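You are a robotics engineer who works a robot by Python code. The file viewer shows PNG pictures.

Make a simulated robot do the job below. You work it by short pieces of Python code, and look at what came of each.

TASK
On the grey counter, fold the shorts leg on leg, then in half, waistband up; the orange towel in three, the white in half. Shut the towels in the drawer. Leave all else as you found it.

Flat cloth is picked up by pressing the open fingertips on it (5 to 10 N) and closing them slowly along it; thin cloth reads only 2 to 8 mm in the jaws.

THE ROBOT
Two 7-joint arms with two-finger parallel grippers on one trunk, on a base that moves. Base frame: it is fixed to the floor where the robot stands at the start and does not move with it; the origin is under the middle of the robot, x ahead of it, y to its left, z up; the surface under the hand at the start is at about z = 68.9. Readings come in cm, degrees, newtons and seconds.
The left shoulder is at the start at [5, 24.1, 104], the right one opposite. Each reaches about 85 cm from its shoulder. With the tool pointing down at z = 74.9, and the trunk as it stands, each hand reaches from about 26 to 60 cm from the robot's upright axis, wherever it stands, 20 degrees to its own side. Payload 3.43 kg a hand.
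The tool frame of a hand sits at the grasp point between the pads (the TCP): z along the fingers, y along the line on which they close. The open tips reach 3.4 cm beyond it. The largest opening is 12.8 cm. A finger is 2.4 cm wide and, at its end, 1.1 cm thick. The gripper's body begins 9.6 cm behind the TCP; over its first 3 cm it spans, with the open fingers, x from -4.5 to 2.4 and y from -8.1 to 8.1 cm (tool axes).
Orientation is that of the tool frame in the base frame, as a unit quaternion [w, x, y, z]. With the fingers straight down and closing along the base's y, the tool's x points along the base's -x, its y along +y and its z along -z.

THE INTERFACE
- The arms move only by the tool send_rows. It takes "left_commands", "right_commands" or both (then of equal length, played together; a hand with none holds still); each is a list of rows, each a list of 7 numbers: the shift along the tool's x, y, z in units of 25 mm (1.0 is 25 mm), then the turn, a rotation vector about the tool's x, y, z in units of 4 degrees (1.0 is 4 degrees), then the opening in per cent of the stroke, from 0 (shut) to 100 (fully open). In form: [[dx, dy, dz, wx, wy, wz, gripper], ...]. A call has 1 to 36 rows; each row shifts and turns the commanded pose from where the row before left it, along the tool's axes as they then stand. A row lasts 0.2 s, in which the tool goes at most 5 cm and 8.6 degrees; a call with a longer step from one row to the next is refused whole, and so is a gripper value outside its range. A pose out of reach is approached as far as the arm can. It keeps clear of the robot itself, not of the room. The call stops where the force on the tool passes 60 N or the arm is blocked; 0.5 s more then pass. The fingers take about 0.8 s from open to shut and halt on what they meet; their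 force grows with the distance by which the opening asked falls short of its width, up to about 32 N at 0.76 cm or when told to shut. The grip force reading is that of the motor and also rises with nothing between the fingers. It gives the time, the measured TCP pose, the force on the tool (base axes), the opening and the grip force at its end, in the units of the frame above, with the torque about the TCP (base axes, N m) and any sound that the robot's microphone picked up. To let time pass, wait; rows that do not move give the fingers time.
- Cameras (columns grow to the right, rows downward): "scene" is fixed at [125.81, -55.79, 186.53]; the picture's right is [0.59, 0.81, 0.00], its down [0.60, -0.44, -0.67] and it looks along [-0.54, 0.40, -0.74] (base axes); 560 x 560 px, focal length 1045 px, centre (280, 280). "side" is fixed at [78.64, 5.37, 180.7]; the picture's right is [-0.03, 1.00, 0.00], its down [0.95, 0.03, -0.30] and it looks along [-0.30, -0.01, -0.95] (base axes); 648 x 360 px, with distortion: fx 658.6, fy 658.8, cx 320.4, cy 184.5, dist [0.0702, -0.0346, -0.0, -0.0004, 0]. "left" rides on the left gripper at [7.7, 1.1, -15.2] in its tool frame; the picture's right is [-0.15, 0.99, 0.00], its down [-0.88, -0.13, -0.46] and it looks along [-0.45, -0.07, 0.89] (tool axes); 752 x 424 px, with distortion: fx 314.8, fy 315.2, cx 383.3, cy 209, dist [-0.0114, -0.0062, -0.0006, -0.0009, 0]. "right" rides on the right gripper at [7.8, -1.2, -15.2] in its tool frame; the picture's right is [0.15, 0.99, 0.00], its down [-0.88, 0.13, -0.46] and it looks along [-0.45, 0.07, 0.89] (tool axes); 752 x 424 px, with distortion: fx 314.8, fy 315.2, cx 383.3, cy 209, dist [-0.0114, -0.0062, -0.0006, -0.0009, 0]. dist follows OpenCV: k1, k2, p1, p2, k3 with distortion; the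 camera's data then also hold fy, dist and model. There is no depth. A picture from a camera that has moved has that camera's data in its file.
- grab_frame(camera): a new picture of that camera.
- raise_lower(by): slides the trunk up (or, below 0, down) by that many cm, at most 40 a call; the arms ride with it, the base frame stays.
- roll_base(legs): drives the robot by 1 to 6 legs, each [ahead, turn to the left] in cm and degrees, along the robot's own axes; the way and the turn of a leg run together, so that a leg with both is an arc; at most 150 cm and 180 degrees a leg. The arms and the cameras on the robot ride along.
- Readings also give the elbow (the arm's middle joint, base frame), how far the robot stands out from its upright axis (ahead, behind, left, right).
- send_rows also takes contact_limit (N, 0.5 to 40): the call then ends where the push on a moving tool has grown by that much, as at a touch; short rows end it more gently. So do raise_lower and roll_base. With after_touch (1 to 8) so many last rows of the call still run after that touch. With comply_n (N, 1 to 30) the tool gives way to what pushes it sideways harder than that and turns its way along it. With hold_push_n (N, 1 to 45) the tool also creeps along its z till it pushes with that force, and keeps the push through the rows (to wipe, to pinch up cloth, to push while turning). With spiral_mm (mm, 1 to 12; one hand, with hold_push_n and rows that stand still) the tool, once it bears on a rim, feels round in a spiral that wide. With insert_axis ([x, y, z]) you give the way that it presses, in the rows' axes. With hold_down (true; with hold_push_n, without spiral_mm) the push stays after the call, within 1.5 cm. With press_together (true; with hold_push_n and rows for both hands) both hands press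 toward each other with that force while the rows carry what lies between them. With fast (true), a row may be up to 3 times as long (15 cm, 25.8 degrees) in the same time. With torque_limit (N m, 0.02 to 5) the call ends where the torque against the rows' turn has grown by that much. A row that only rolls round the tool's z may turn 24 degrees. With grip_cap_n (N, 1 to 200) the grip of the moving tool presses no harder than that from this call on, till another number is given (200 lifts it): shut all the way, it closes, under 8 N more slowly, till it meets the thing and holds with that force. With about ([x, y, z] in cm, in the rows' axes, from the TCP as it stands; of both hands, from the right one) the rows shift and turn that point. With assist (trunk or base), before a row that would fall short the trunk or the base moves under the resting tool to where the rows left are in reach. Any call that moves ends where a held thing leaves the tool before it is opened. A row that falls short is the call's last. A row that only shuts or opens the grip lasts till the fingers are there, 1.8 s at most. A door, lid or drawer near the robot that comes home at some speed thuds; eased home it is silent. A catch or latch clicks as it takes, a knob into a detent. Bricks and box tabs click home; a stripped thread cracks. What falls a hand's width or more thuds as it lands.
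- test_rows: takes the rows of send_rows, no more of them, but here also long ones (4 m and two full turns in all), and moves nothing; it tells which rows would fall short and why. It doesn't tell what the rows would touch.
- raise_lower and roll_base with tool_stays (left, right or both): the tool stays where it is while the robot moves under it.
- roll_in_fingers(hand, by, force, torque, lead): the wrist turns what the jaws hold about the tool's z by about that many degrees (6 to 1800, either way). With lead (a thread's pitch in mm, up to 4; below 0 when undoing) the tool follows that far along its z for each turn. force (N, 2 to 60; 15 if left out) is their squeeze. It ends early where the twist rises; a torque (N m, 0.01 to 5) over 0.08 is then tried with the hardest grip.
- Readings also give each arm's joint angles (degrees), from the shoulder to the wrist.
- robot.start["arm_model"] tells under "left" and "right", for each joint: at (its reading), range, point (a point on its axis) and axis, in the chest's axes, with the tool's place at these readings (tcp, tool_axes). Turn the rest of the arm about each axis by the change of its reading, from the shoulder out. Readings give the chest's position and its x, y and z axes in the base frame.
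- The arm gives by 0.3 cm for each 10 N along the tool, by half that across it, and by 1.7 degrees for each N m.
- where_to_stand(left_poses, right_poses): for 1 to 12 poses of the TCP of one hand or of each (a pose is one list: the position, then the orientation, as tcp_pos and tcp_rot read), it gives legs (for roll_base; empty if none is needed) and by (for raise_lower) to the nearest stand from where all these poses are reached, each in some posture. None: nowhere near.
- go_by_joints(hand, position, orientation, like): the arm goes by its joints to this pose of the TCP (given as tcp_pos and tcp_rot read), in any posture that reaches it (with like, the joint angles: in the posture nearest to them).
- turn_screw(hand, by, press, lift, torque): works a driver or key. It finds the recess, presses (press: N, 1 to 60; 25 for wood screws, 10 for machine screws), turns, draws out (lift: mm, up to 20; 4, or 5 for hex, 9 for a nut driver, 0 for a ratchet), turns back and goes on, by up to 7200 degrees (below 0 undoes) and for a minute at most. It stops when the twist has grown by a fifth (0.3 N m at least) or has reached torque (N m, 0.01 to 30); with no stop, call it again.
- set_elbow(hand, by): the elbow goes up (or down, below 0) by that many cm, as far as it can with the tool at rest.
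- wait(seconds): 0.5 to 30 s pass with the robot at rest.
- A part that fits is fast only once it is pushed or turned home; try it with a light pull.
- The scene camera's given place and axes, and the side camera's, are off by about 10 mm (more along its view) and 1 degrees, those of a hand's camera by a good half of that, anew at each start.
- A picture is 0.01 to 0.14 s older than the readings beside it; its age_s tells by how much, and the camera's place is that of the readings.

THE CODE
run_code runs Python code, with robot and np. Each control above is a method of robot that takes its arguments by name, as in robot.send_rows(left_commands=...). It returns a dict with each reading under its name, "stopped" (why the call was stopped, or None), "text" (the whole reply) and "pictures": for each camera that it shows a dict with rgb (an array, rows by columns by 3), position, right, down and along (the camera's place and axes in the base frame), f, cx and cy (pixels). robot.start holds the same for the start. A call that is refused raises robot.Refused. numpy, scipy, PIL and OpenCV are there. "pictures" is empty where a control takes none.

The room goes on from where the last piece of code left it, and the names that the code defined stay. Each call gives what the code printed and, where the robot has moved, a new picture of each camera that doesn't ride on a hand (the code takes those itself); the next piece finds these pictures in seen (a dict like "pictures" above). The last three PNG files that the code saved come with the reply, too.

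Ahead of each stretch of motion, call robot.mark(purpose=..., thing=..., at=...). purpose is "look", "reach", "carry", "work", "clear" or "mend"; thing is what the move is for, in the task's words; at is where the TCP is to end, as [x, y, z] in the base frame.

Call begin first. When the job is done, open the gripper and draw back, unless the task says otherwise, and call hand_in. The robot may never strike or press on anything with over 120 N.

Request:
begin()

```text
The code runs in /workdir/runs/start0.
time_s: 0.0
left_tcp_pos: [48.59, 24.14, 85.4]
left_tcp_rot: [0.0, -0.001, 1.0, -0.001]
left_contact_force: [0.0, 0.0, 0.0]
left_torque: [0.0, 0.0, 0.0]
left_width: 12.79
left_finger_force: 0.1
left_joint angles: [91.9, 46.8, -83.6, 95.8, -87.9, 97.6, -130.7]
left_elbow: [27.6, 45.4, 104.9]
right_tcp_pos: [41.49, -14.8, 92.48]
right_tcp_rot: [0.0, 0.0, 1.0, 0.0]
right_contact_force: [0.0, 0.0, 0.0]
right_torque: [0.0, 0.0, 0.0]
right_width: 12.79
right_finger_force: 0.0
right_joint angles: [110.8, 38.6, -93.0, 106.9, -71.6, 94.8, -111.4]
right_elbow: [28.8, -41.9, 112.9]
trunk travel left (down, up): [-21.1, 19.0]
robot x, y, heading: [0.0, -0.18, 0.1]
stands out: [53.0, 28.0, 52.0, 48.0]
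chest position: [-0.0, -0.0, 103.98]
chest axes: [[1.0, 0.0, 0.0], [0.0, 1.0, 0.0], [0.0, 0.0, 1.0]]
at 0 s; pictures: scene, side
```

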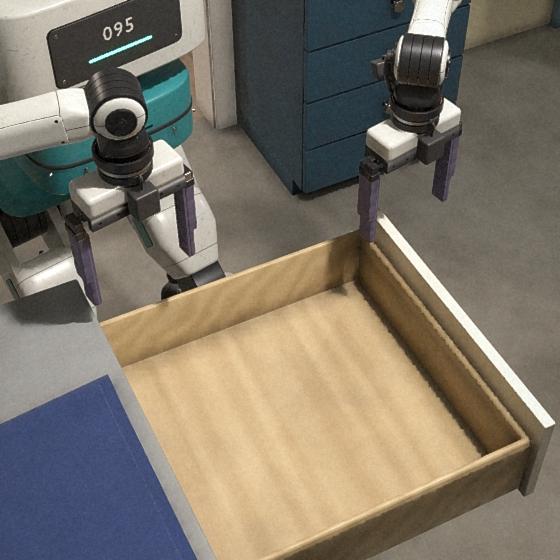

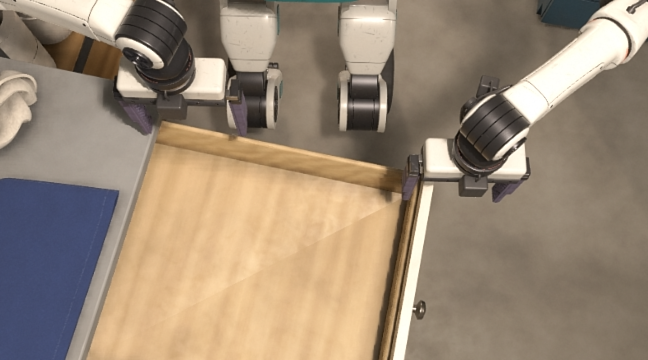

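```python
from PIL import Image
import cv2, json
print(robot.start.keys())
print(robot.start['arm_model'])
def save(p,name,scale=1):
    im=Image.fromarray(p['rgb'])
    if scale!=1: im=im.resize((int(im.width*scale),int(im.height*scale)),Image.LANCZOS)
    im.save(name)
for c in ['left','right']:
    r=robot.grab_frame(camera=c)
    p=r['pictures'][c]
    print({k:v for k,v in p.items() if k!='rgb'})
    save(p,c+'.png',1.6)
    globals()['p0_'+c]=p
print([k for k in dir(robot) if not k.startswith('_')])
```

```text
dict_keys(['stopped', 'text', 'time_s', 'left_tcp_pos', 'left_tcp_rot', 'left_contact_force', 'left_torque', 'left_width', 'left_finger_force', 'left_joint angles', 'left_elbow', 'right_tcp_pos', 'right_tcp_rot', 'right_contact_force', 'right_torque', 'right_width', 'right_finger_force', 'right_joint angles', 'right_elbow', 'trunk travel left (down, up)', 'robot x, y, heading', 'stands out', 'chest position', 'chest axes', 'pictures', 'arm_model'])
{'left': {'at': [91.87, 46.8, -83.55, 95.78, -87.88, 97.6, -130.72], 'range': [[-66.0, 170.0], [-23.0, 147.0], [-147.0, 147.0], [2.0, 144.0], [-164.0, 164.0], [-115.0, 115.0], [-172.0, 172.0]], 'point': [[5.0, 17.67, 0.0], [5.0, 24.11, 0.0], [11.36, 30.89, 0.21], [27.65, 45.35, 0.97], [35.37, 39.47, 2.31], [48.59, 24.16, 5.03], [48.59, 24.16, -0.47]], 'axis': [[0.0, -1.0, 0.0], [-0.0327, 0.0, 0.9995], [-0.6841, -0.729, -0.0224], [0.1143, -0.0769, -0.9905], [-0.6478, 0.7501, -0.133], [0.7569, 0.6535, -0.0007], [0.0, 0.0009, 1.0]], 'slides': [False, False, False, False, False, False, False], 'tcp': [48.59, 24.14, -18.57], 'tool_axes': [[-1.0, -0.0015, 0.0], [-0.0015, 1.0, -0.0009], [0.0, -0.0009, -1.0]]}, 'right': {'at': [110.8, 38.61, -92.99, 106.89, -71.55, 94.84, -111.35], 'range': [[-66.0, 170.0], [-23.0, 147.0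], [-147.0, 147.0], [2.0, 144.0], [-164.0, 164.0], [-115.0, 115.0], [-172.0, 172.0]], 'point': [[5.0, -17.68, 0.0], [5.0, -24.12, 0.0], [11.79, -29.92, 2.58], [28.85, -41.9, 8.95], [34.08, -33.73, 10.39], [41.48, -14.8, 12.11], [41.49, -14.8, 6.61]], 'axis': [[0.0, -1.0, 0.0], [0.3551, 0.0, -0.9348], [0.7305, -0.6241, 0.2774], [-0.3241, 0.0408, 0.9451], [0.363, 0.928, 0.0844], [-0.9313, 0.3643, -0.0003], [0.0002, -0.0001, -1.0]], 'slides': [False, False, False, False, False, False, False], 'tcp': [41.49, -14.8, -11.49], 'tool_axes': [[-1.0, 0.0002, -0.0002], [0.0002, 1.0, -0.0001], [0.0002, -0.0001, -1.0]]}}
{'position': array([ 40.97,  25.26, 100.59]), 'right': array([ 0.1443,  0.9895, -0.0019]), 'down': array([ 0.8809, -0.1276,  0.4557]), 'along': array([ 0.4507, -0.0675, -0.8901]), 'f': 314.8, 'cx': 383.3, 'cy': 209.0, 'fy': 315.2, 'dist': array([-0.0114, -0.0062, -0.0006, -0.0009,  0.    ]), 'model': 'radial', 'age_s': 0.042}
{'position': array([ 33.86, -15.92, 107.76]), 'right': array([-1.467e-01,  9.892e-01, -9.000e-04]), 'down': array([0.8805, 0.1311, 0.4556]), 'along': array([ 0.4508,  0.066 , -0.8902]), 'f': 314.8, 'cx': 383.3, 'cy': 209.0, 'fy': 315.2, 'dist': array([-0.0114, -0.0062, -0.0006, -0.0009,  0.    ]), 'model': 'radial', 'age_s': 0.037}
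['Refused', 'start']
at 0 s; pictures: left.png, right.png
```

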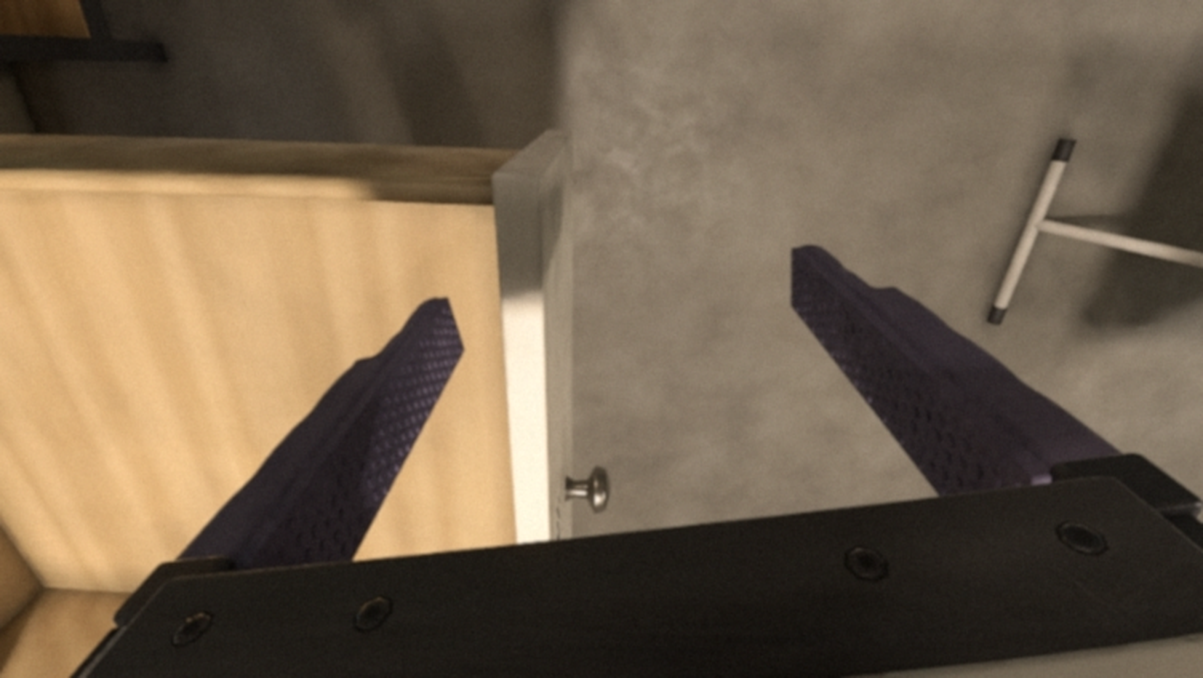

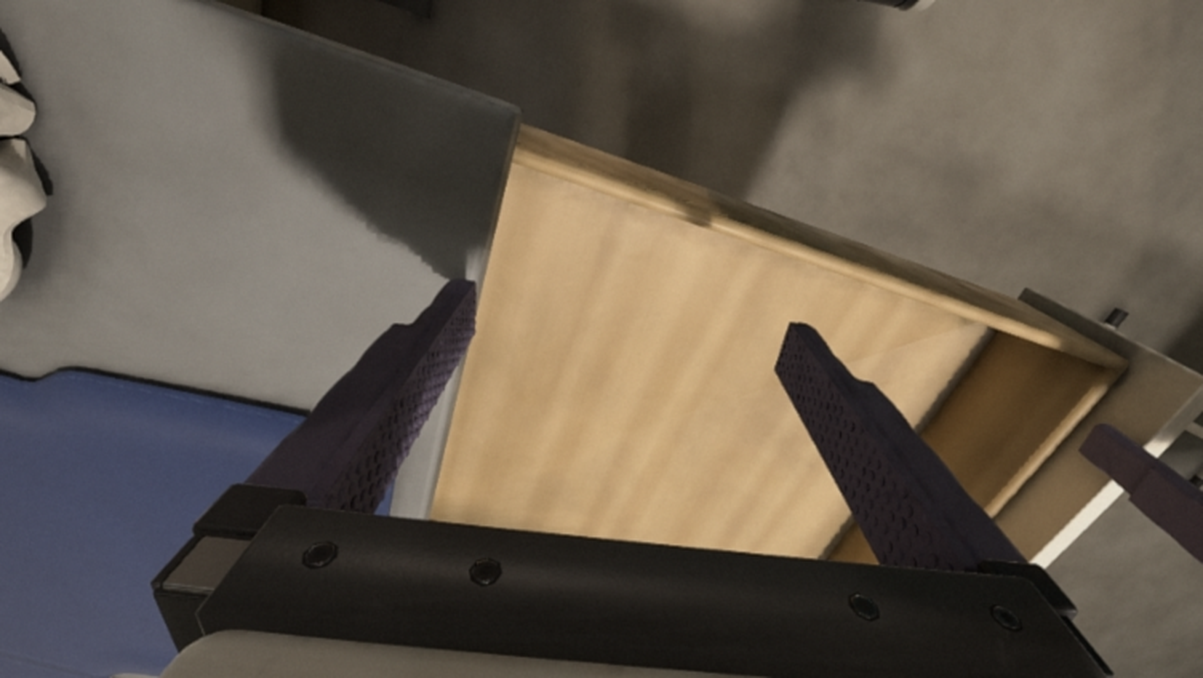

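```python
from scipy.spatial.transform import Rotation as Rot
def K_of(p):
    return np.array([[p['f'],0,p['cx']],[0,p.get('fy',p['f']),p['cy']],[0,0,1.]]), np.array(p.get('dist',np.zeros(5)),float)
def ray(p,uv):
    K,D=K_of(p)
    n=cv2.undistortPoints(np.array(uv,float).reshape(-1,1,2),K,D).reshape(-1,2)
    d=n[:,:1]*np.array(p['right'])+n[:,1:]*np.array(p['down'])+np.array(p['along'])
    return d
def bp(p,uv,z):
    d=ray(p,uv); o=np.array(p['position'])
    t=(z-o[2])/d[:,2]
    r=o+d*t[:,None]
    return r[0] if np.ndim(uv)==1 else r
def proj(p,X):
    K,D=K_of(p); X1=np.array(X,float).reshape(-1,3)-np.array(p['position'])
    M=np.array([p['right'],p['down'],p['along']],float)
    c=X1@M.T
    uv,_=cv2.projectPoints(c,np.zeros(3),np.zeros(3),K,D)
    uv=uv.reshape(-1,2)
    return uv[0] if np.ndim(X)==1 else uv
def tri(obs):
    A=np.zeros((3,3));b=np.zeros(3)
    for p,uv in obs:
        d=ray(p,uv)[0];d/=np.linalg.norm(d);M=np.eye(3)-np.outer(d,d);A+=M;b+=M@np.array(p['position'])
    X=np.linalg.solve(A,b)
    return X,[np.round(proj(p,X)-np.array(uv),1) for p,uv in obs]
np.set_printoptions(precision=2,suppress=True)
S=robot.start['pictures']; sc=S['scene']; sd=S['side']
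print('counter corner',tri([(sc,(96,322)),(sd,(160,122)),(p0_right,(521/1.6,108/1.6))]))
print('shorts corner',tri([(sc,(108,376)),(sd,(118,190))]))
print('drawer front near top',tri([(sc,(381,215)),(sd,(428,180))]))
print('knob',tri([(p0_left,(597/1.6,489/1.6)),(sd,(421,310))]))
for n,uv in dict(cc=(160,122),ce=(85,359),cf=(0,58),sh=(118,190),sh2=(65,359),sh3=(5,178),wt=(36,85)).items(): print(n,bp(sd,uv,68.9))
for n,uv in dict(cc=(96,322),ce=(217,559),sh=(108,376),sh2=(196,559),cf=(0,305)).items(): print(n,bp(sc,uv,68.9))
print('drawer floor corner',tri([(sc,(352,283)),(sd,(401,194))]))
save(sc,'a.png',2);save(sd,'b.png',2)
```

```text
counter corner (array([ 36.32, -22.05,  76.21]), [array([-2.6, -2.7]), array([7.6, 3. ]), array([-12.1,  -0.6])])
shorts corner (array([ 49.96, -26.96,  82.  ]), [array([-1.2, -0.7]), array([0.6, 1. ])])
drawer front near top (array([45.19, 21.87, 77.81]), [array([0.3, 0.1]), array([-0.2, -0.2])])
knob (array([65.84, 20.69, 74.66]), [array([2.1, 0.4]), array([-1.5, -0.5])])
cc [ 32.84 -25.4   68.9 ]
ce [ 74.71 -32.99  68.9 ]
cf [ 21.15 -56.1   68.9 ]
sh [ 45.99 -31.39  68.9 ]
sh2 [ 74.78 -36.19  68.9 ]
sh3 [ 44.43 -51.24  68.9 ]
wt [ 26.36 -48.71  68.9 ]
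cc [ 31.07 -19.76  68.9 ]
ce [ 72.75 -26.47  68.9 ]
sh [ 40.66 -23.27  68.9 ]
sh2 [ 71.24 -28.54  68.9 ]
cf [ 19.78 -29.62  68.9 ]
drawer floor corner (array([43.04, 19.2 , 62.47]), [array([0.8, 0.3]), array([-0.4, -0.6])])
at 0 s; pictures: a.png, b.png
```

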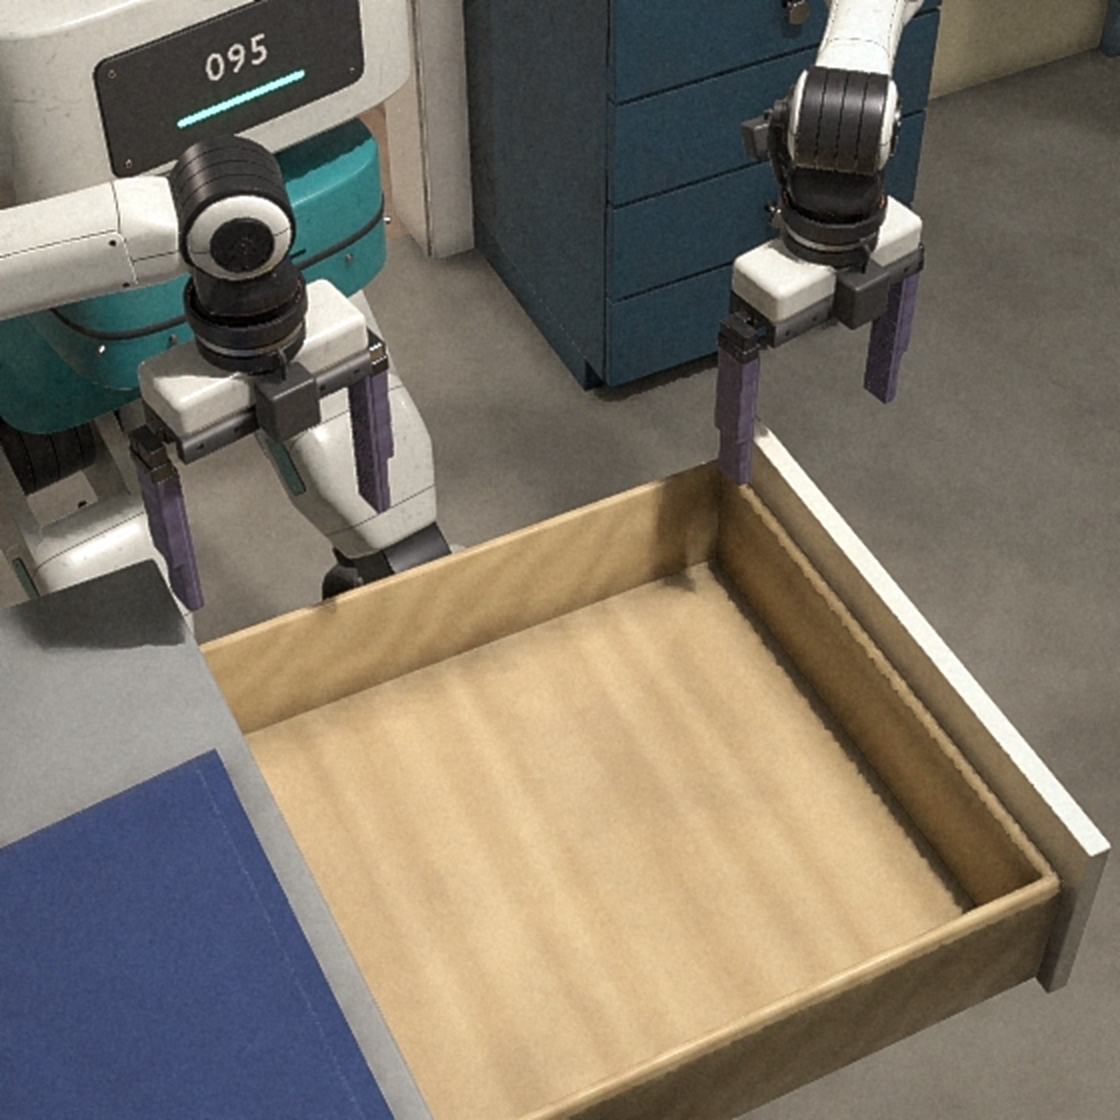

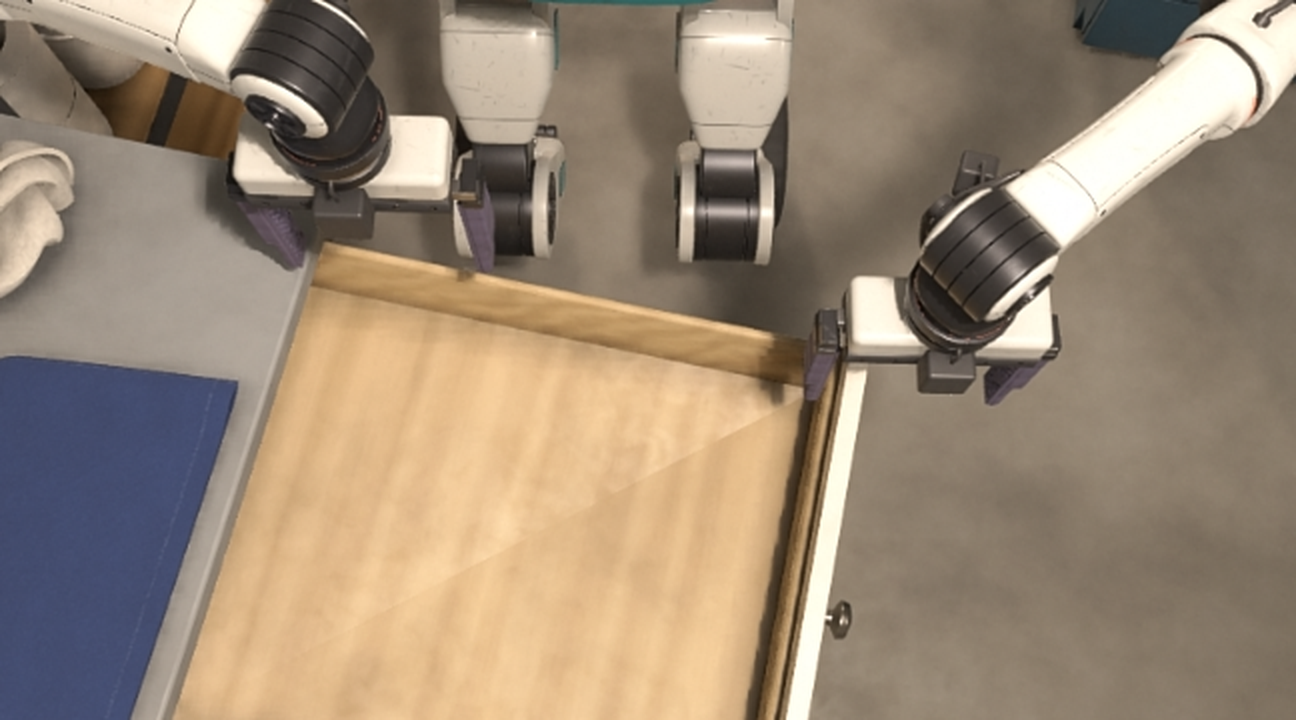

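```python
print('counter corner',tri([(sc,(77.5,281)),(p0_right,(521/1.6,108/1.6))]))
Z=82
for n,uv in dict(cc=(152,130),ce=(82,359),cf=(0,58),cf2=(110,78),sh=(118,190),sh2=(65,359),sh3=(5,178),wt=(36,85)).items(): print(n,bp(sd,uv,Z))
for n,uv in dict(cc=(77.5,281),ce=(217,559),sh=(108,376),sh2=(196,559),cf=(0,305)).items(): print(n,bp(sc,uv,Z))
for n,uv in dict(cc=(521,108),ce=(425,515),cf=(205,0),sh=(310,412),sh2=(60,368),sh3=(0,372),wt=(45,190)).items(): print(n,bp(p0_right,np.array(uv)/1.6,Z))
print('drawer wall top',tri([(sc,(101,323)),(sd,(162,122)),(p0_right,(522/1.6,128/1.6))]))
print('drawer wall top front',tri([(sc,(362,232)),(p0_right,(1127/1.6,368/1.6))]))
for z in (62.5,68.9):
  print(z,bp(sc,(352,283),z),bp(sc,(124,368),z),bp(sd,(401,194),z),bp(sd,(157,144),z))
print(bp(sc,(527,441),75),bp(sc,(553,424),77.8),bp(sc,(260,558),75))
```

```text
counter corner (array([ 35.12, -21.21,  82.56]), [array([10.7, -0.6]), array([-17.1, -12. ])])
cc [ 39.63 -22.92  82.  ]
ce [ 75.18 -28.92  82.  ]
cf [ 27.89 -48.89  82.  ]
cf2 [ 30.76 -30.69  82.  ]
sh [ 49.81 -27.08  82.  ]
sh2 [ 75.23 -31.32  82.  ]
sh3 [ 48.44 -44.6   82.  ]
wt [ 32.48 -42.38  82.  ]
cc [ 33.87 -22.23  82.  ]
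ce [ 78.66 -29.74  82.  ]
sh [ 50.14 -26.89  82.  ]
sh2 [ 77.32 -31.58  82.  ]
cf [ 31.59 -32.54  82.  ]
cc [ 35.78 -20.02  82.  ]
ce [ 63.03 -25.06  82.  ]
cf [ 33.38 -33.97  82.  ]
sh [ 55.11 -32.01  82.  ]
sh2 [ 54.17 -47.01  82.  ]
sh3 [ 55.1 -51.1  82. ]
wt [ 42.99 -44.07  82.  ]
drawer wall top (array([ 37.07, -21.68,  76.87]), [array([-3.1, -4.6]), array([6.5, 5.7]), array([-10.6,  -3.2])])
drawer wall top front (array([45.84, 18.24, 79.24]), [array([  3.7, -11.1]), array([-21.5,  -2.1])])
62.5 [42.94 19.12 62.5 ] [ 36.14 -18.84  62.5 ] [43.17 19.28 62.5 ] [ 34.75 -27.26  62.5 ]
68.9 [47.21 15.25 68.9 ] [ 40.77 -20.75  68.9 ] [45.09 18.53 68.9 ] [ 37.12 -25.5   68.9 ]
[85.19 12.57 75.  ] [86.34 15.27 77.8 ] [ 78.35 -23.9   75.  ]
at 0 s; pictures: none, as the robot has not moved
```

```python
def R_of(q): return Rot.from_quat([q[1],q[2],q[3],q[0]]).as_matrix()
def tips(st,h):
    P=np.array(st[h+'_tcp_pos']);R=R_of(st[h+'_tcp_rot']);w=st[h+'_width']/2
    return np.array([P+R@np.array([x,s*w,3.4]) for s in (-1,1) for x in (-1.2,1.2)])
def overlay(p,pts,name,scale=2,col=(255,0,0)):
    im=cv2.resize(p['rgb'],None,fx=scale,fy=scale,interpolation=cv2.INTER_CUBIC)
    for uv in proj(p,np.array(pts).reshape(-1,3)):
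        if np.all(np.abs(uv)<3000): cv2.circle(im,(int((uv[0]+.5)*scale),int((uv[1]+.5)*scale)),3,col,-1)
    Image.fromarray(im).save(name)
T=np.vstack([tips(robot.start,'left'),tips(robot.start,'right')])
overlay(sc,T,'a.png');overlay(sd,T,'b.png');overlay(p0_right,T,'c.png',1.6)
```

```text
at 0 s; pictures: a.png, b.png, c.png
```

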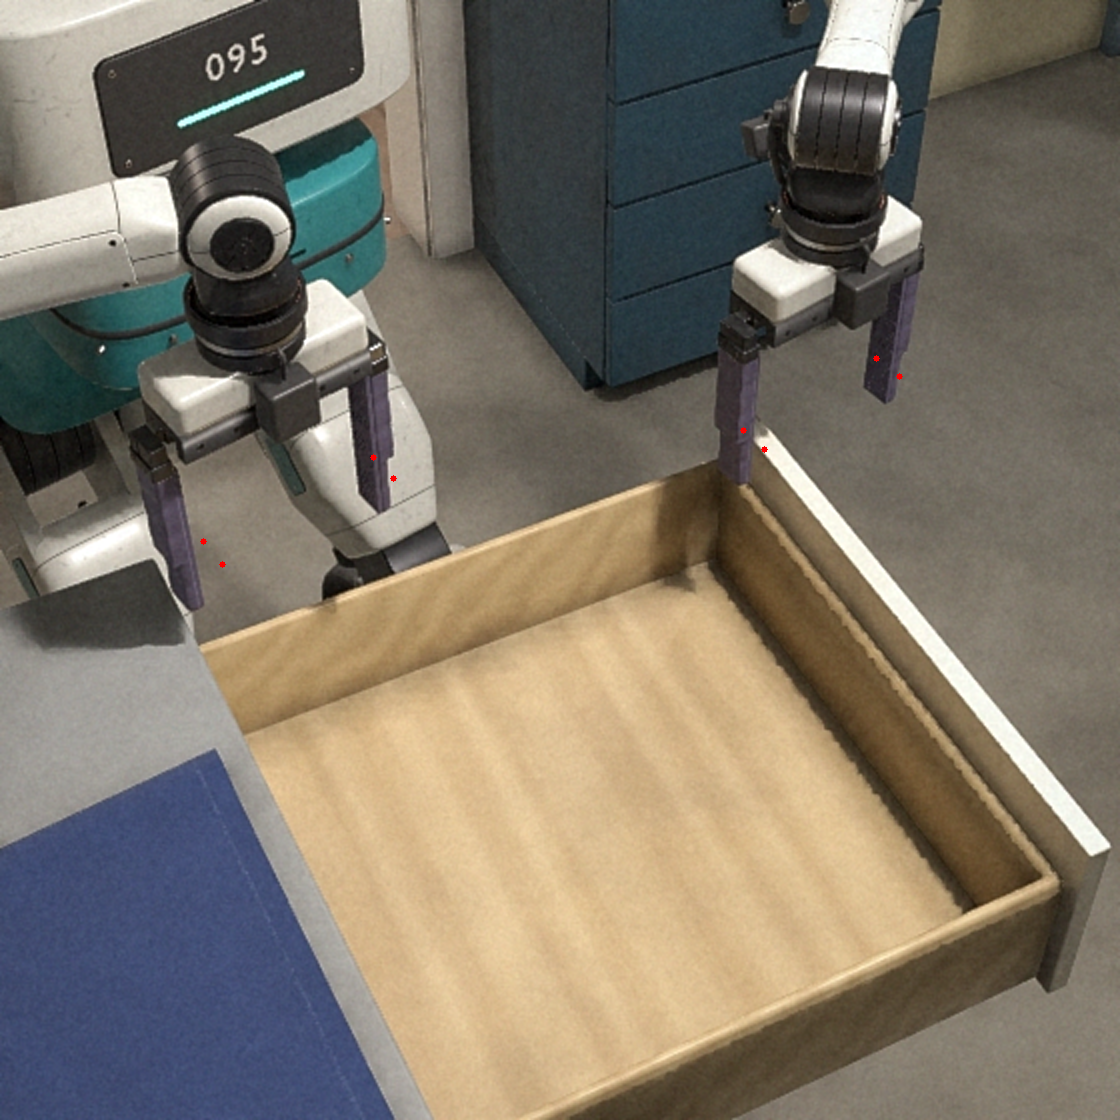

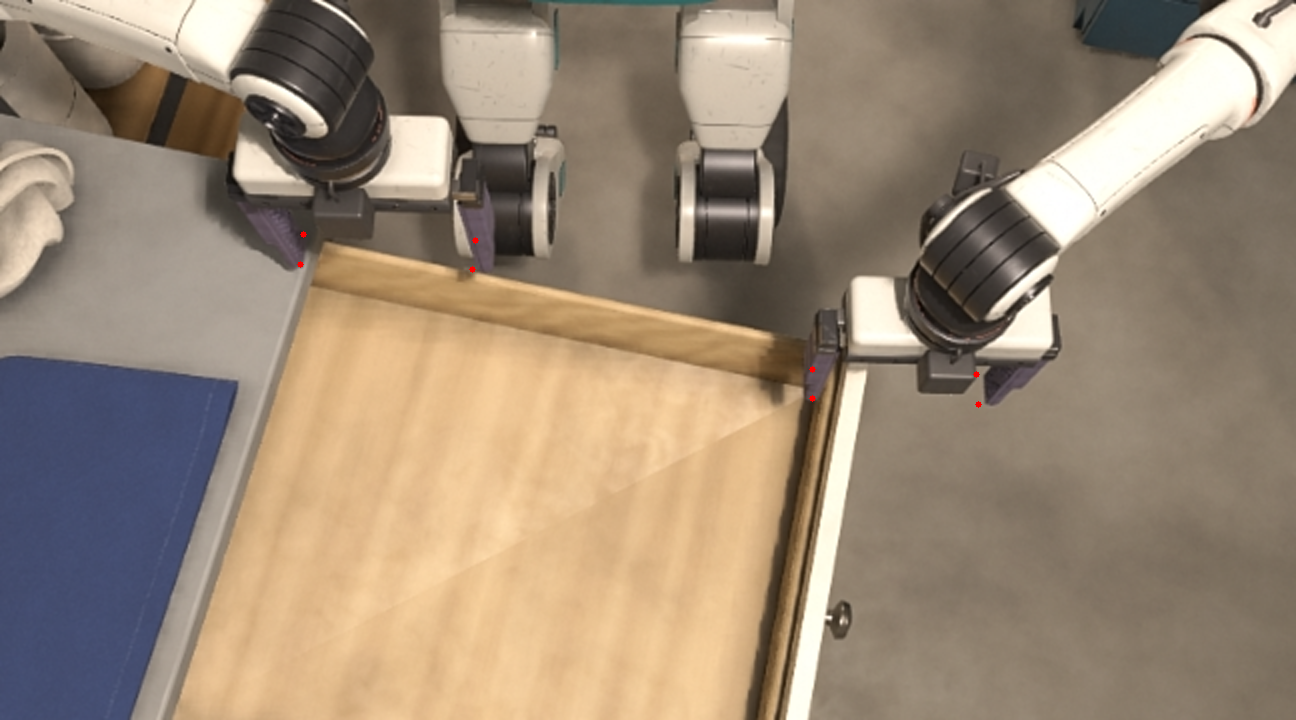

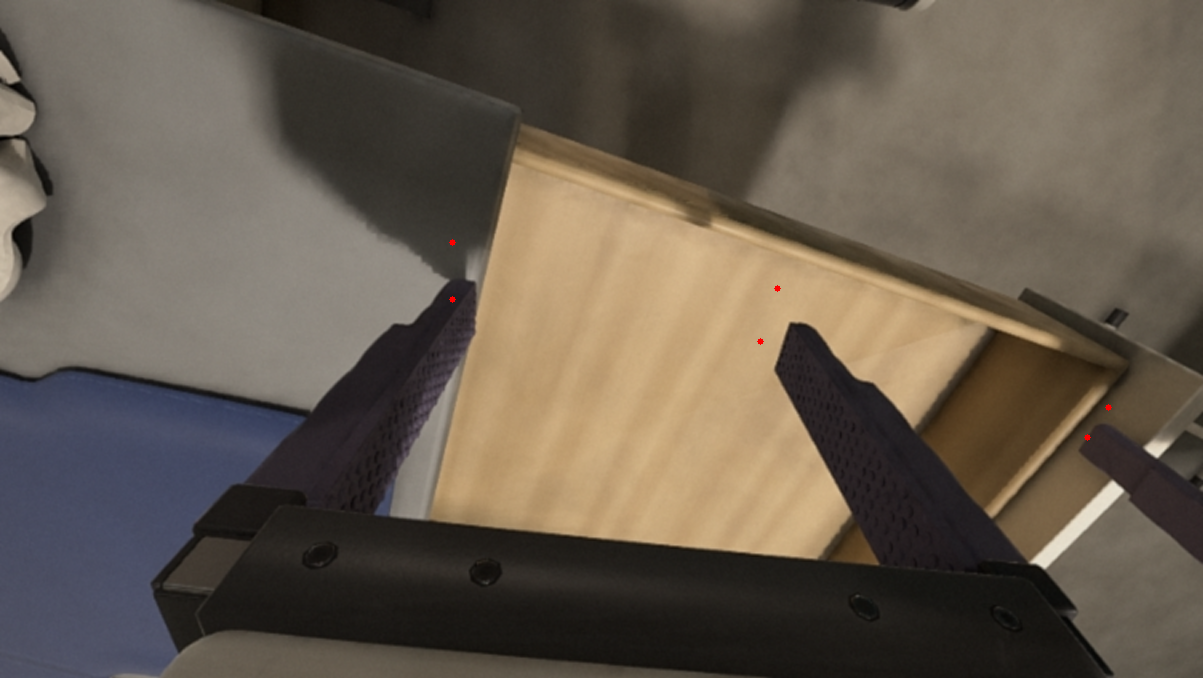

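```python
def crop(p,box,scale,name=None,grid=10,gain=1.0):
    x0,y0,x1,y1=box
    a=p['rgb'][y0:y1,x0:x1].astype(float)
    if gain!=1: a=255*(a/255)**(1/gain)
    im=cv2.resize(a.clip(0,255).astype(np.uint8),None,fx=scale,fy=scale,interpolation=cv2.INTER_CUBIC)
    if grid:
        for u in range((x0//grid+1)*grid,x1,grid):
            X=int((u-x0+.5)*scale); cv2.line(im,(X,0),(X,8),(255,255,0),1); cv2.putText(im,str(u),(X-12,20),0,0.38,(255,255,0),1)
        for v in range((y0//grid+1)*grid,y1,grid):
            Y=int((v-y0+.5)*scale); cv2.line(im,(0,Y),(8,Y),(255,255,0),1); cv2.putText(im,str(v),(10,Y+4),0,0.38,(255,255,0),1)
        for u in range((x0//grid+1)*grid,x1,grid):
            for v in range((y0//grid+1)*grid,y1,grid):
                cv2.circle(im,(int((u-x0+.5)*scale),int((v-y0+.5)*scale)),1,(0,255,0),-1)
    if name: Image.fromarray(im).save(name)
    return im
def mosaic(ims,name,cols=2):
    h=max(i.shape[0] for i in ims);w=max(i.shape[1] for i in ims)
    rows=(len(ims)+cols-1)//cols
    M=np.zeros((rows*h,cols*w,3),np.uint8)
    for k,i in enumerate(ims): M[(k//cols)*h:(k//cols)*h+i.shape[0],(k%cols)*w:(k%cols)*w+i.shape[1]]=i
    Image.fromarray(M).save(name)
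crop(sd,(0,0,160,160),6,'a.png',grid=0,gain=1.3)
mosaic([crop(p0_right,(265,160,325,220),8,gain=1.8),crop(p0_right,(465,185,525,245),8,gain=1.8),crop(p0_left,(250,175,310,235),8,gain=1.8),crop(p0_left,(475,140,535,200),8,gain=1.8)],'b.png')
mosaic([crop(sc,(65,265,125,325),8,gain=1.5),crop(sc,(160,215,220,275),8,gain=1.5),crop(sc,(340,200,400,260),8,gain=1.5),crop(sc,(410,160,470,220),8,gain=1.5)],'c.png')
```

```text
at 0 s; pictures: a.png, b.png, c.png
```

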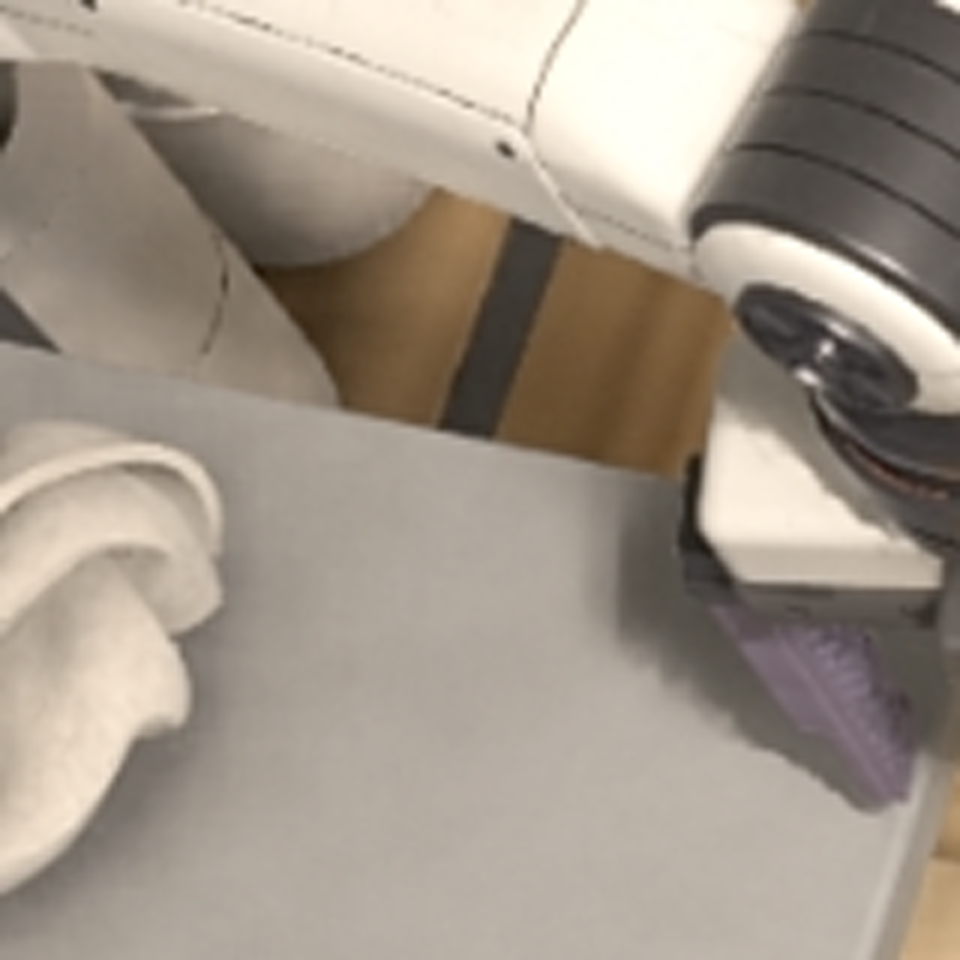

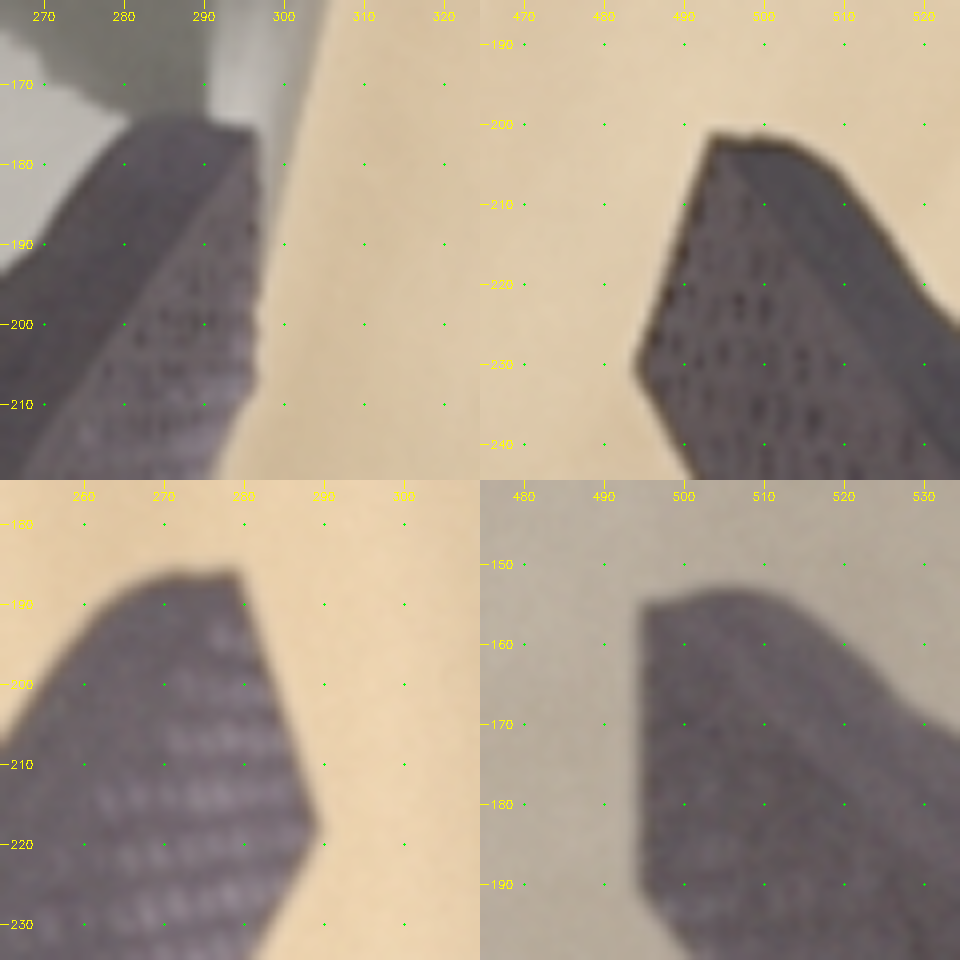

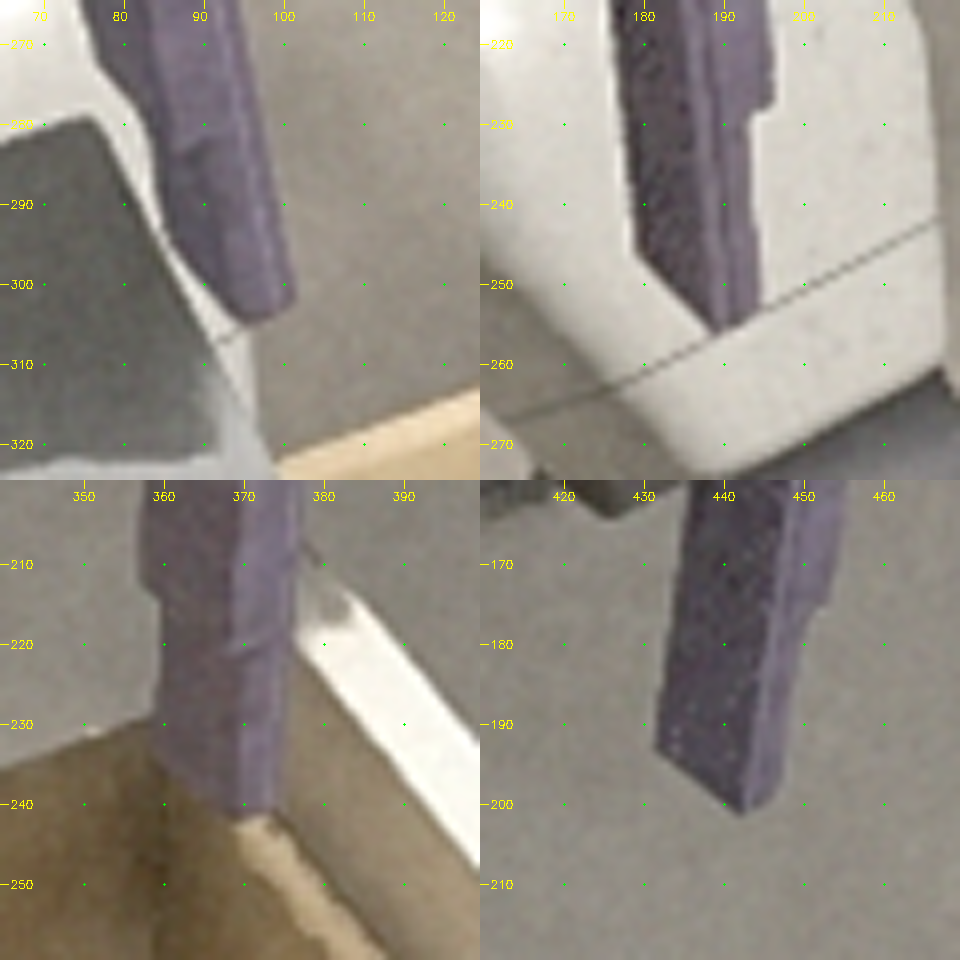

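```python
from scipy.spatial.transform import Slerp
ST=dict(robot.start)
def upd(r):
    for k,v in r.items():
        if k not in('pictures','text'): ST[k]=v
    return r
def pose(h): return np.array(ST[h+'_tcp_pos'],float),R_of(ST[h+'_tcp_rot'])
def Rz(a): return Rot.from_euler('z',a,degrees=True).as_matrix()
def Ry(a): return Rot.from_euler('y',a,degrees=True).as_matrix()
def Rx(a): return Rot.from_euler('x',a,degrees=True).as_matrix()
D0=np.diag([-1.,1,-1])
def Rd(yaw=0,pitch=0,roll=0):
    # fingers down; yaw about the vertical; pitch>0: tips lean ahead (along yaw); roll>0: tips lean to the left
    return Rz(yaw)@Ry(-pitch)@Rx(roll)@D0
def q_of(R):
    q=Rot.from_matrix(R).as_quat(); return [float(q[3]),float(q[0]),float(q[1]),float(q[2])]
GR={'left':100.,'right':100.}
def rows_from(P0,R0,seq):
    rows=[]
    for P,R,g in seq:
        d=R0.T@(np.array(P)-P0)/2.5; w=Rot.from_matrix(R0.T@R).as_rotvec(degrees=True)/4
        rows.append([float(x) for x in (*d,*w,np.clip(g,0,100))]); P0,R0=np.array(P,float),R
    return rows
def sample(P0,R0,g0,wps,n=None,v=4.0,w=7.0,smooth=True):
    # wps: list of (P,R,g); rounded path through the way points, evenly timed, soft at both ends
    Ps=[np.array(P0,float)];Rs=[R0];gs=[g0]
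    for P,R,g in wps:
        Ps.append(np.array(P,float));Rs.append(Rs[-1] if R is None else R);gs.append(gs[-1] if g is None else g)
    c=[0]
    for i in range(1,len(Ps)):
        a=np.degrees(Rot.from_matrix(Rs[i-1].T@Rs[i]).magnitude())
        c.append(c[-1]+max(np.linalg.norm(Ps[i]-Ps[i-1])/v,a/w,1e-3))
    c=np.array(c)
    if n is None: return int(np.ceil(c[-1]*1.12+1))
    from scipy.interpolate import PchipInterpolator
    f=PchipInterpolator(c,np.array(Ps)) if (smooth and len(Ps)>2) else (lambda t:np.array([np.interp(t,c,np.array(Ps)[:,k]) for k in range(3)]).T)
    sl=Slerp(c,Rot.from_matrix(np.array(Rs)))
    wt=np.ones(n)
    if n>=4: wt[0]=wt[-1]=0.5
    t=np.minimum(np.cumsum(wt)/wt.sum()*c[-1],c[-1])
    return [(f(ti),sl(ti).as_matrix(),float(np.interp(ti,c,gs))) for ti in t]
def plan(left=None,right=None,n=None,v=4.0,w=7.0,smooth=True):
    W={h:x for h,x in (('left',left),('right',right)) if x}
    if n is None: n=max(sample(*pose(h),GR[h],x,None,v,w) for h,x in W.items())
    return {h+'_commands':rows_from(*pose(h),sample(*pose(h),GR[h],x,n,v,w,smooth)) for h,x in W.items()}
def brief(hs=('left','right')):
    for h in hs:
        P,R=pose(h)
        print(h,'P',P,'z',R[:,2],'y',R[:,1],'F',ST[h+'_contact_force'],'w',ST[h+'_width'],'gf',ST[h+'_finger_force'],'elb',ST[h+'_elbow'],'J',ST[h+'_joint angles'])
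    print('t',ST['time_s'],'base',ST['robot x, y, heading'],'chest',ST['chest position'],'stopped',ST['stopped'])
def send(cm,show=True,**kw):
    n=len(next(iter(cm.values())))
    for i in range(0,n,36):
        r=upd(robot.send_rows(**{k:v[i:i+36] for k,v in cm.items()},**kw))
        for k,v in cm.items(): GR[k.split('_')[0]]=v[i:i+36][-1][6]
        if r['stopped']: break
    extra=[l for l in r['text'].split('\n') if not any(l.startswith(k) for k in r if k!='stopped')]
    if show:
        brief([k.split('_')[0] for k in cm]); 
        if extra: print(extra)
    return r
def test(cm):
    n=len(next(iter(cm.values())))
    r=robot.test_rows(**{k:v[:36] for k,v in cm.items()}); print(n,'rows:',r['text']); return r
PICS=[]
def snap(c,name=None,scale=1.6):
    r=robot.grab_frame(camera=c); p=r['pictures'][c]
    p['cam']=c; p['st']=dict(ST); PICS.append(p); p['id']=len(PICS)-1
    if name: save(p,name,scale)
    print('pic',p['id'],c)
    return p
for c,p in (('scene',sc),('side',sd),('left',p0_left),('right',p0_right)):
    p['cam']=c;p['st']=dict(ST);PICS.append(p);p['id']=len(PICS)-1
test(plan(right=[([40,-40,112],Rd(-60,10),None)]))
test(plan(right=[([42,-45,108],Rd(-45,10),None)]))
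```

```text
11 rows: every row is in reach
11 rows: every row is in reach
at 0 s; pictures: scene, side
```

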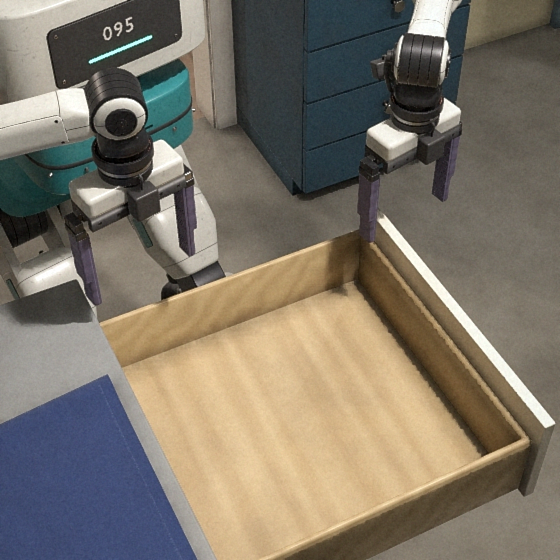

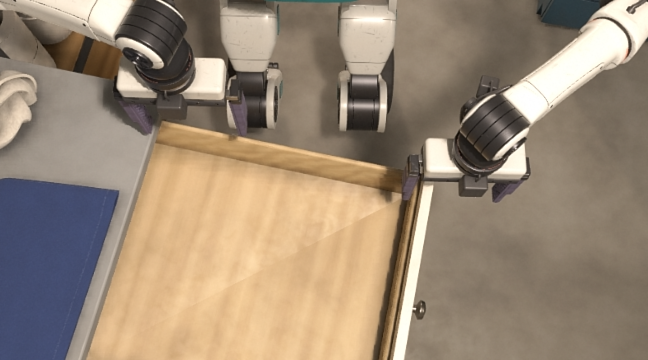

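```python
robot.mark(purpose='look',thing='grey counter',at=[45,-28,122])
r=upd(robot.raise_lower(by=12)); brief()
pa=snap('right'); pb=snap('left'); snap('scene'); snap('side')
cm=plan(right=[([45,-28,122],Rd(-65,12),None)])
test(cm)
send(cm)
pc=snap('right','a.png'); snap('scene'); snap('side')
save(pa,'b.png',1.6)
```

```text
left P [48.6  24.17 97.31] z [ 0.  0. -1.] y [-0.  1.  0.] F [0.2, 0.6, 1.5] w 12.79 gf 0.2 elb [27.6, 45.4, 116.9] J [91.7, 46.8, -83.5, 95.8, -88.0, 97.6, -130.8]
right P [ 41.48 -14.79 104.4 ] z [ 0.  0. -1.] y [0. 1. 0.] F [1.2, 1.6, 0.4] w 12.79 gf 0.0 elb [28.9, -41.9, 124.9] J [110.8, 38.6, -93.1, 107.0, -71.6, 94.8, -111.3]
t 2.1 base [0.0, -0.18, 0.1] chest [0.01, -0.0, 115.96] stopped None
pic 4 right
pic 5 left
pic 6 scene
pic 7 side
12 rows: every row is in reach
right P [ 44.94 -28.03 122.09] z [ 0.09 -0.19 -0.98] y [0.91 0.42 0.  ] F [1.6, 0.2, 0.5] w 12.79 gf 0.1 elb [20.9, -42.0, 135.8] J [143.0, 38.5, -113.5, 84.8, -63.3, 109.0, -75.2]
t 4.8 base [0.0, -0.18, 0.1] chest [0.0, -0.01, 116.01] stopped None
pic 8 right
pic 9 scene
pic 10 side
at 5 s; pictures: scene, side, a.png, b.png
```

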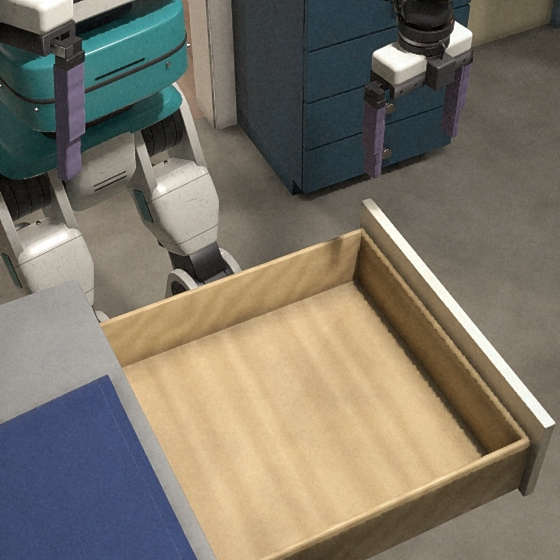

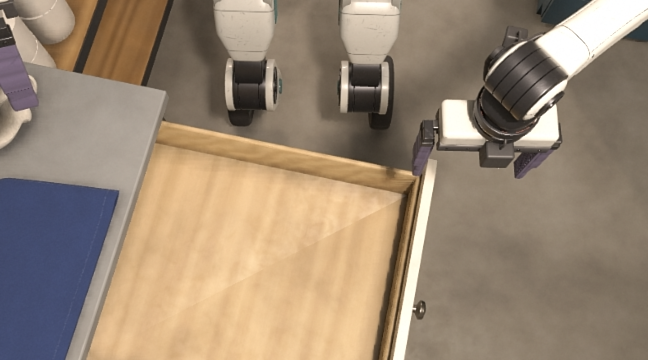

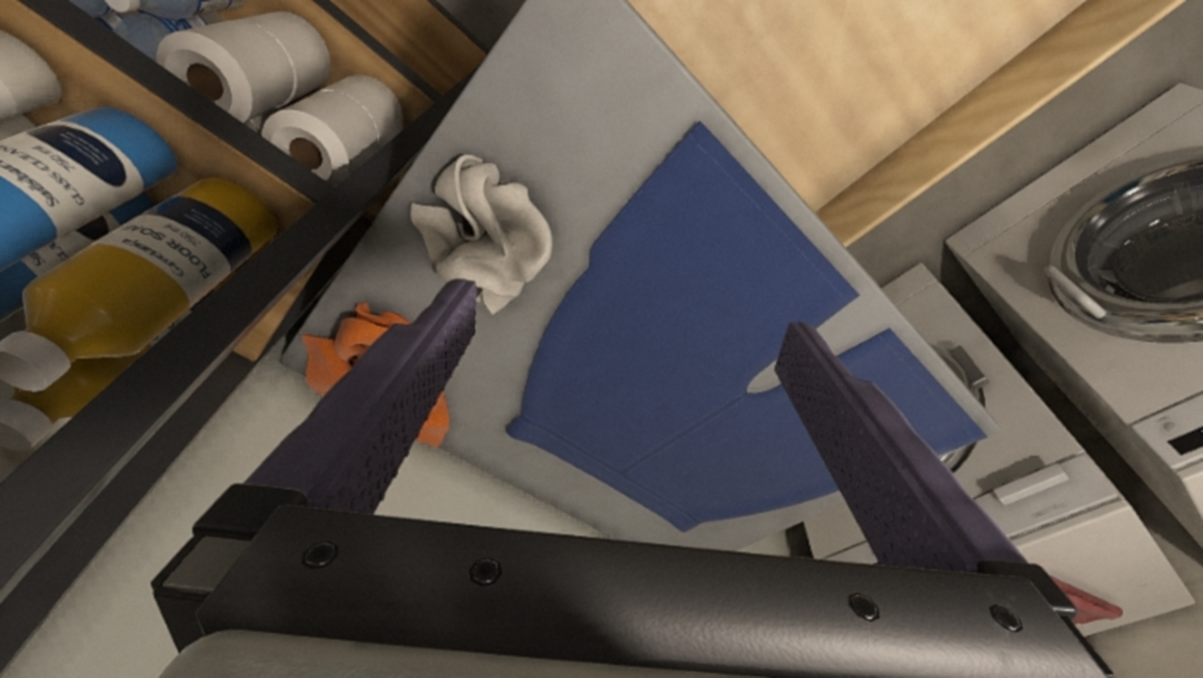

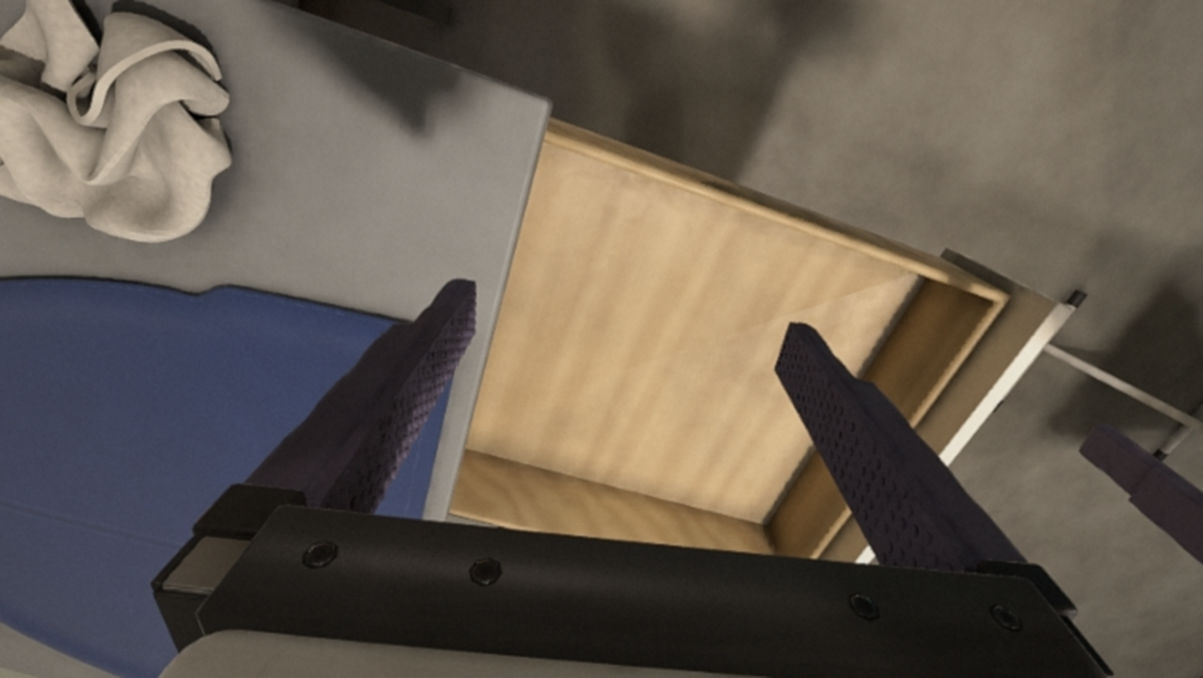

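```python
def cr(i,c,r=24,s=7,gain=1.3):
    p=PICS[i];H,W=p['rgb'].shape[:2]
    x0=int(np.clip(c[0]-r,0,W-2*r));y0=int(np.clip(c[1]-r,0,H-2*r))
    im=crop(p,(x0,y0,x0+2*r,y0+2*r),s,gain=gain)
    cv2.putText(im,'#%d'%i,(im.shape[1]-50,im.shape[0]-8),0,0.6,(255,0,0),2)
    return im
mosaic([cr(9,(78,281)),cr(10,(166,92)),cr(3,(325,67)),cr(4,(344,63)),
        cr(9,(108,376)),cr(10,(118,190)),cr(8,(437,77)),cr(8,(371,153)),
        cr(3,(38,231)),cr(4,(137,180)),cr(10,(10,178)),cr(8,(536,186))],'a.png',4)
mosaic([cr(9,(366,202)),cr(10,(431,161)),cr(2,(325,185),40,4),cr(4,(665,191)),
        cr(9,(361,230)),cr(10,(416,176)),cr(3,(703,230)),cr(4,(628,186)),
        cr(9,(547,425)),cr(9,(527,441)),cr(9,(353,282)),cr(10,(402,194))],'b.png',4)
save(PICS[5],'c.png',1.6)
```

```text
at 5 s; pictures: a.png, b.png, c.png
```

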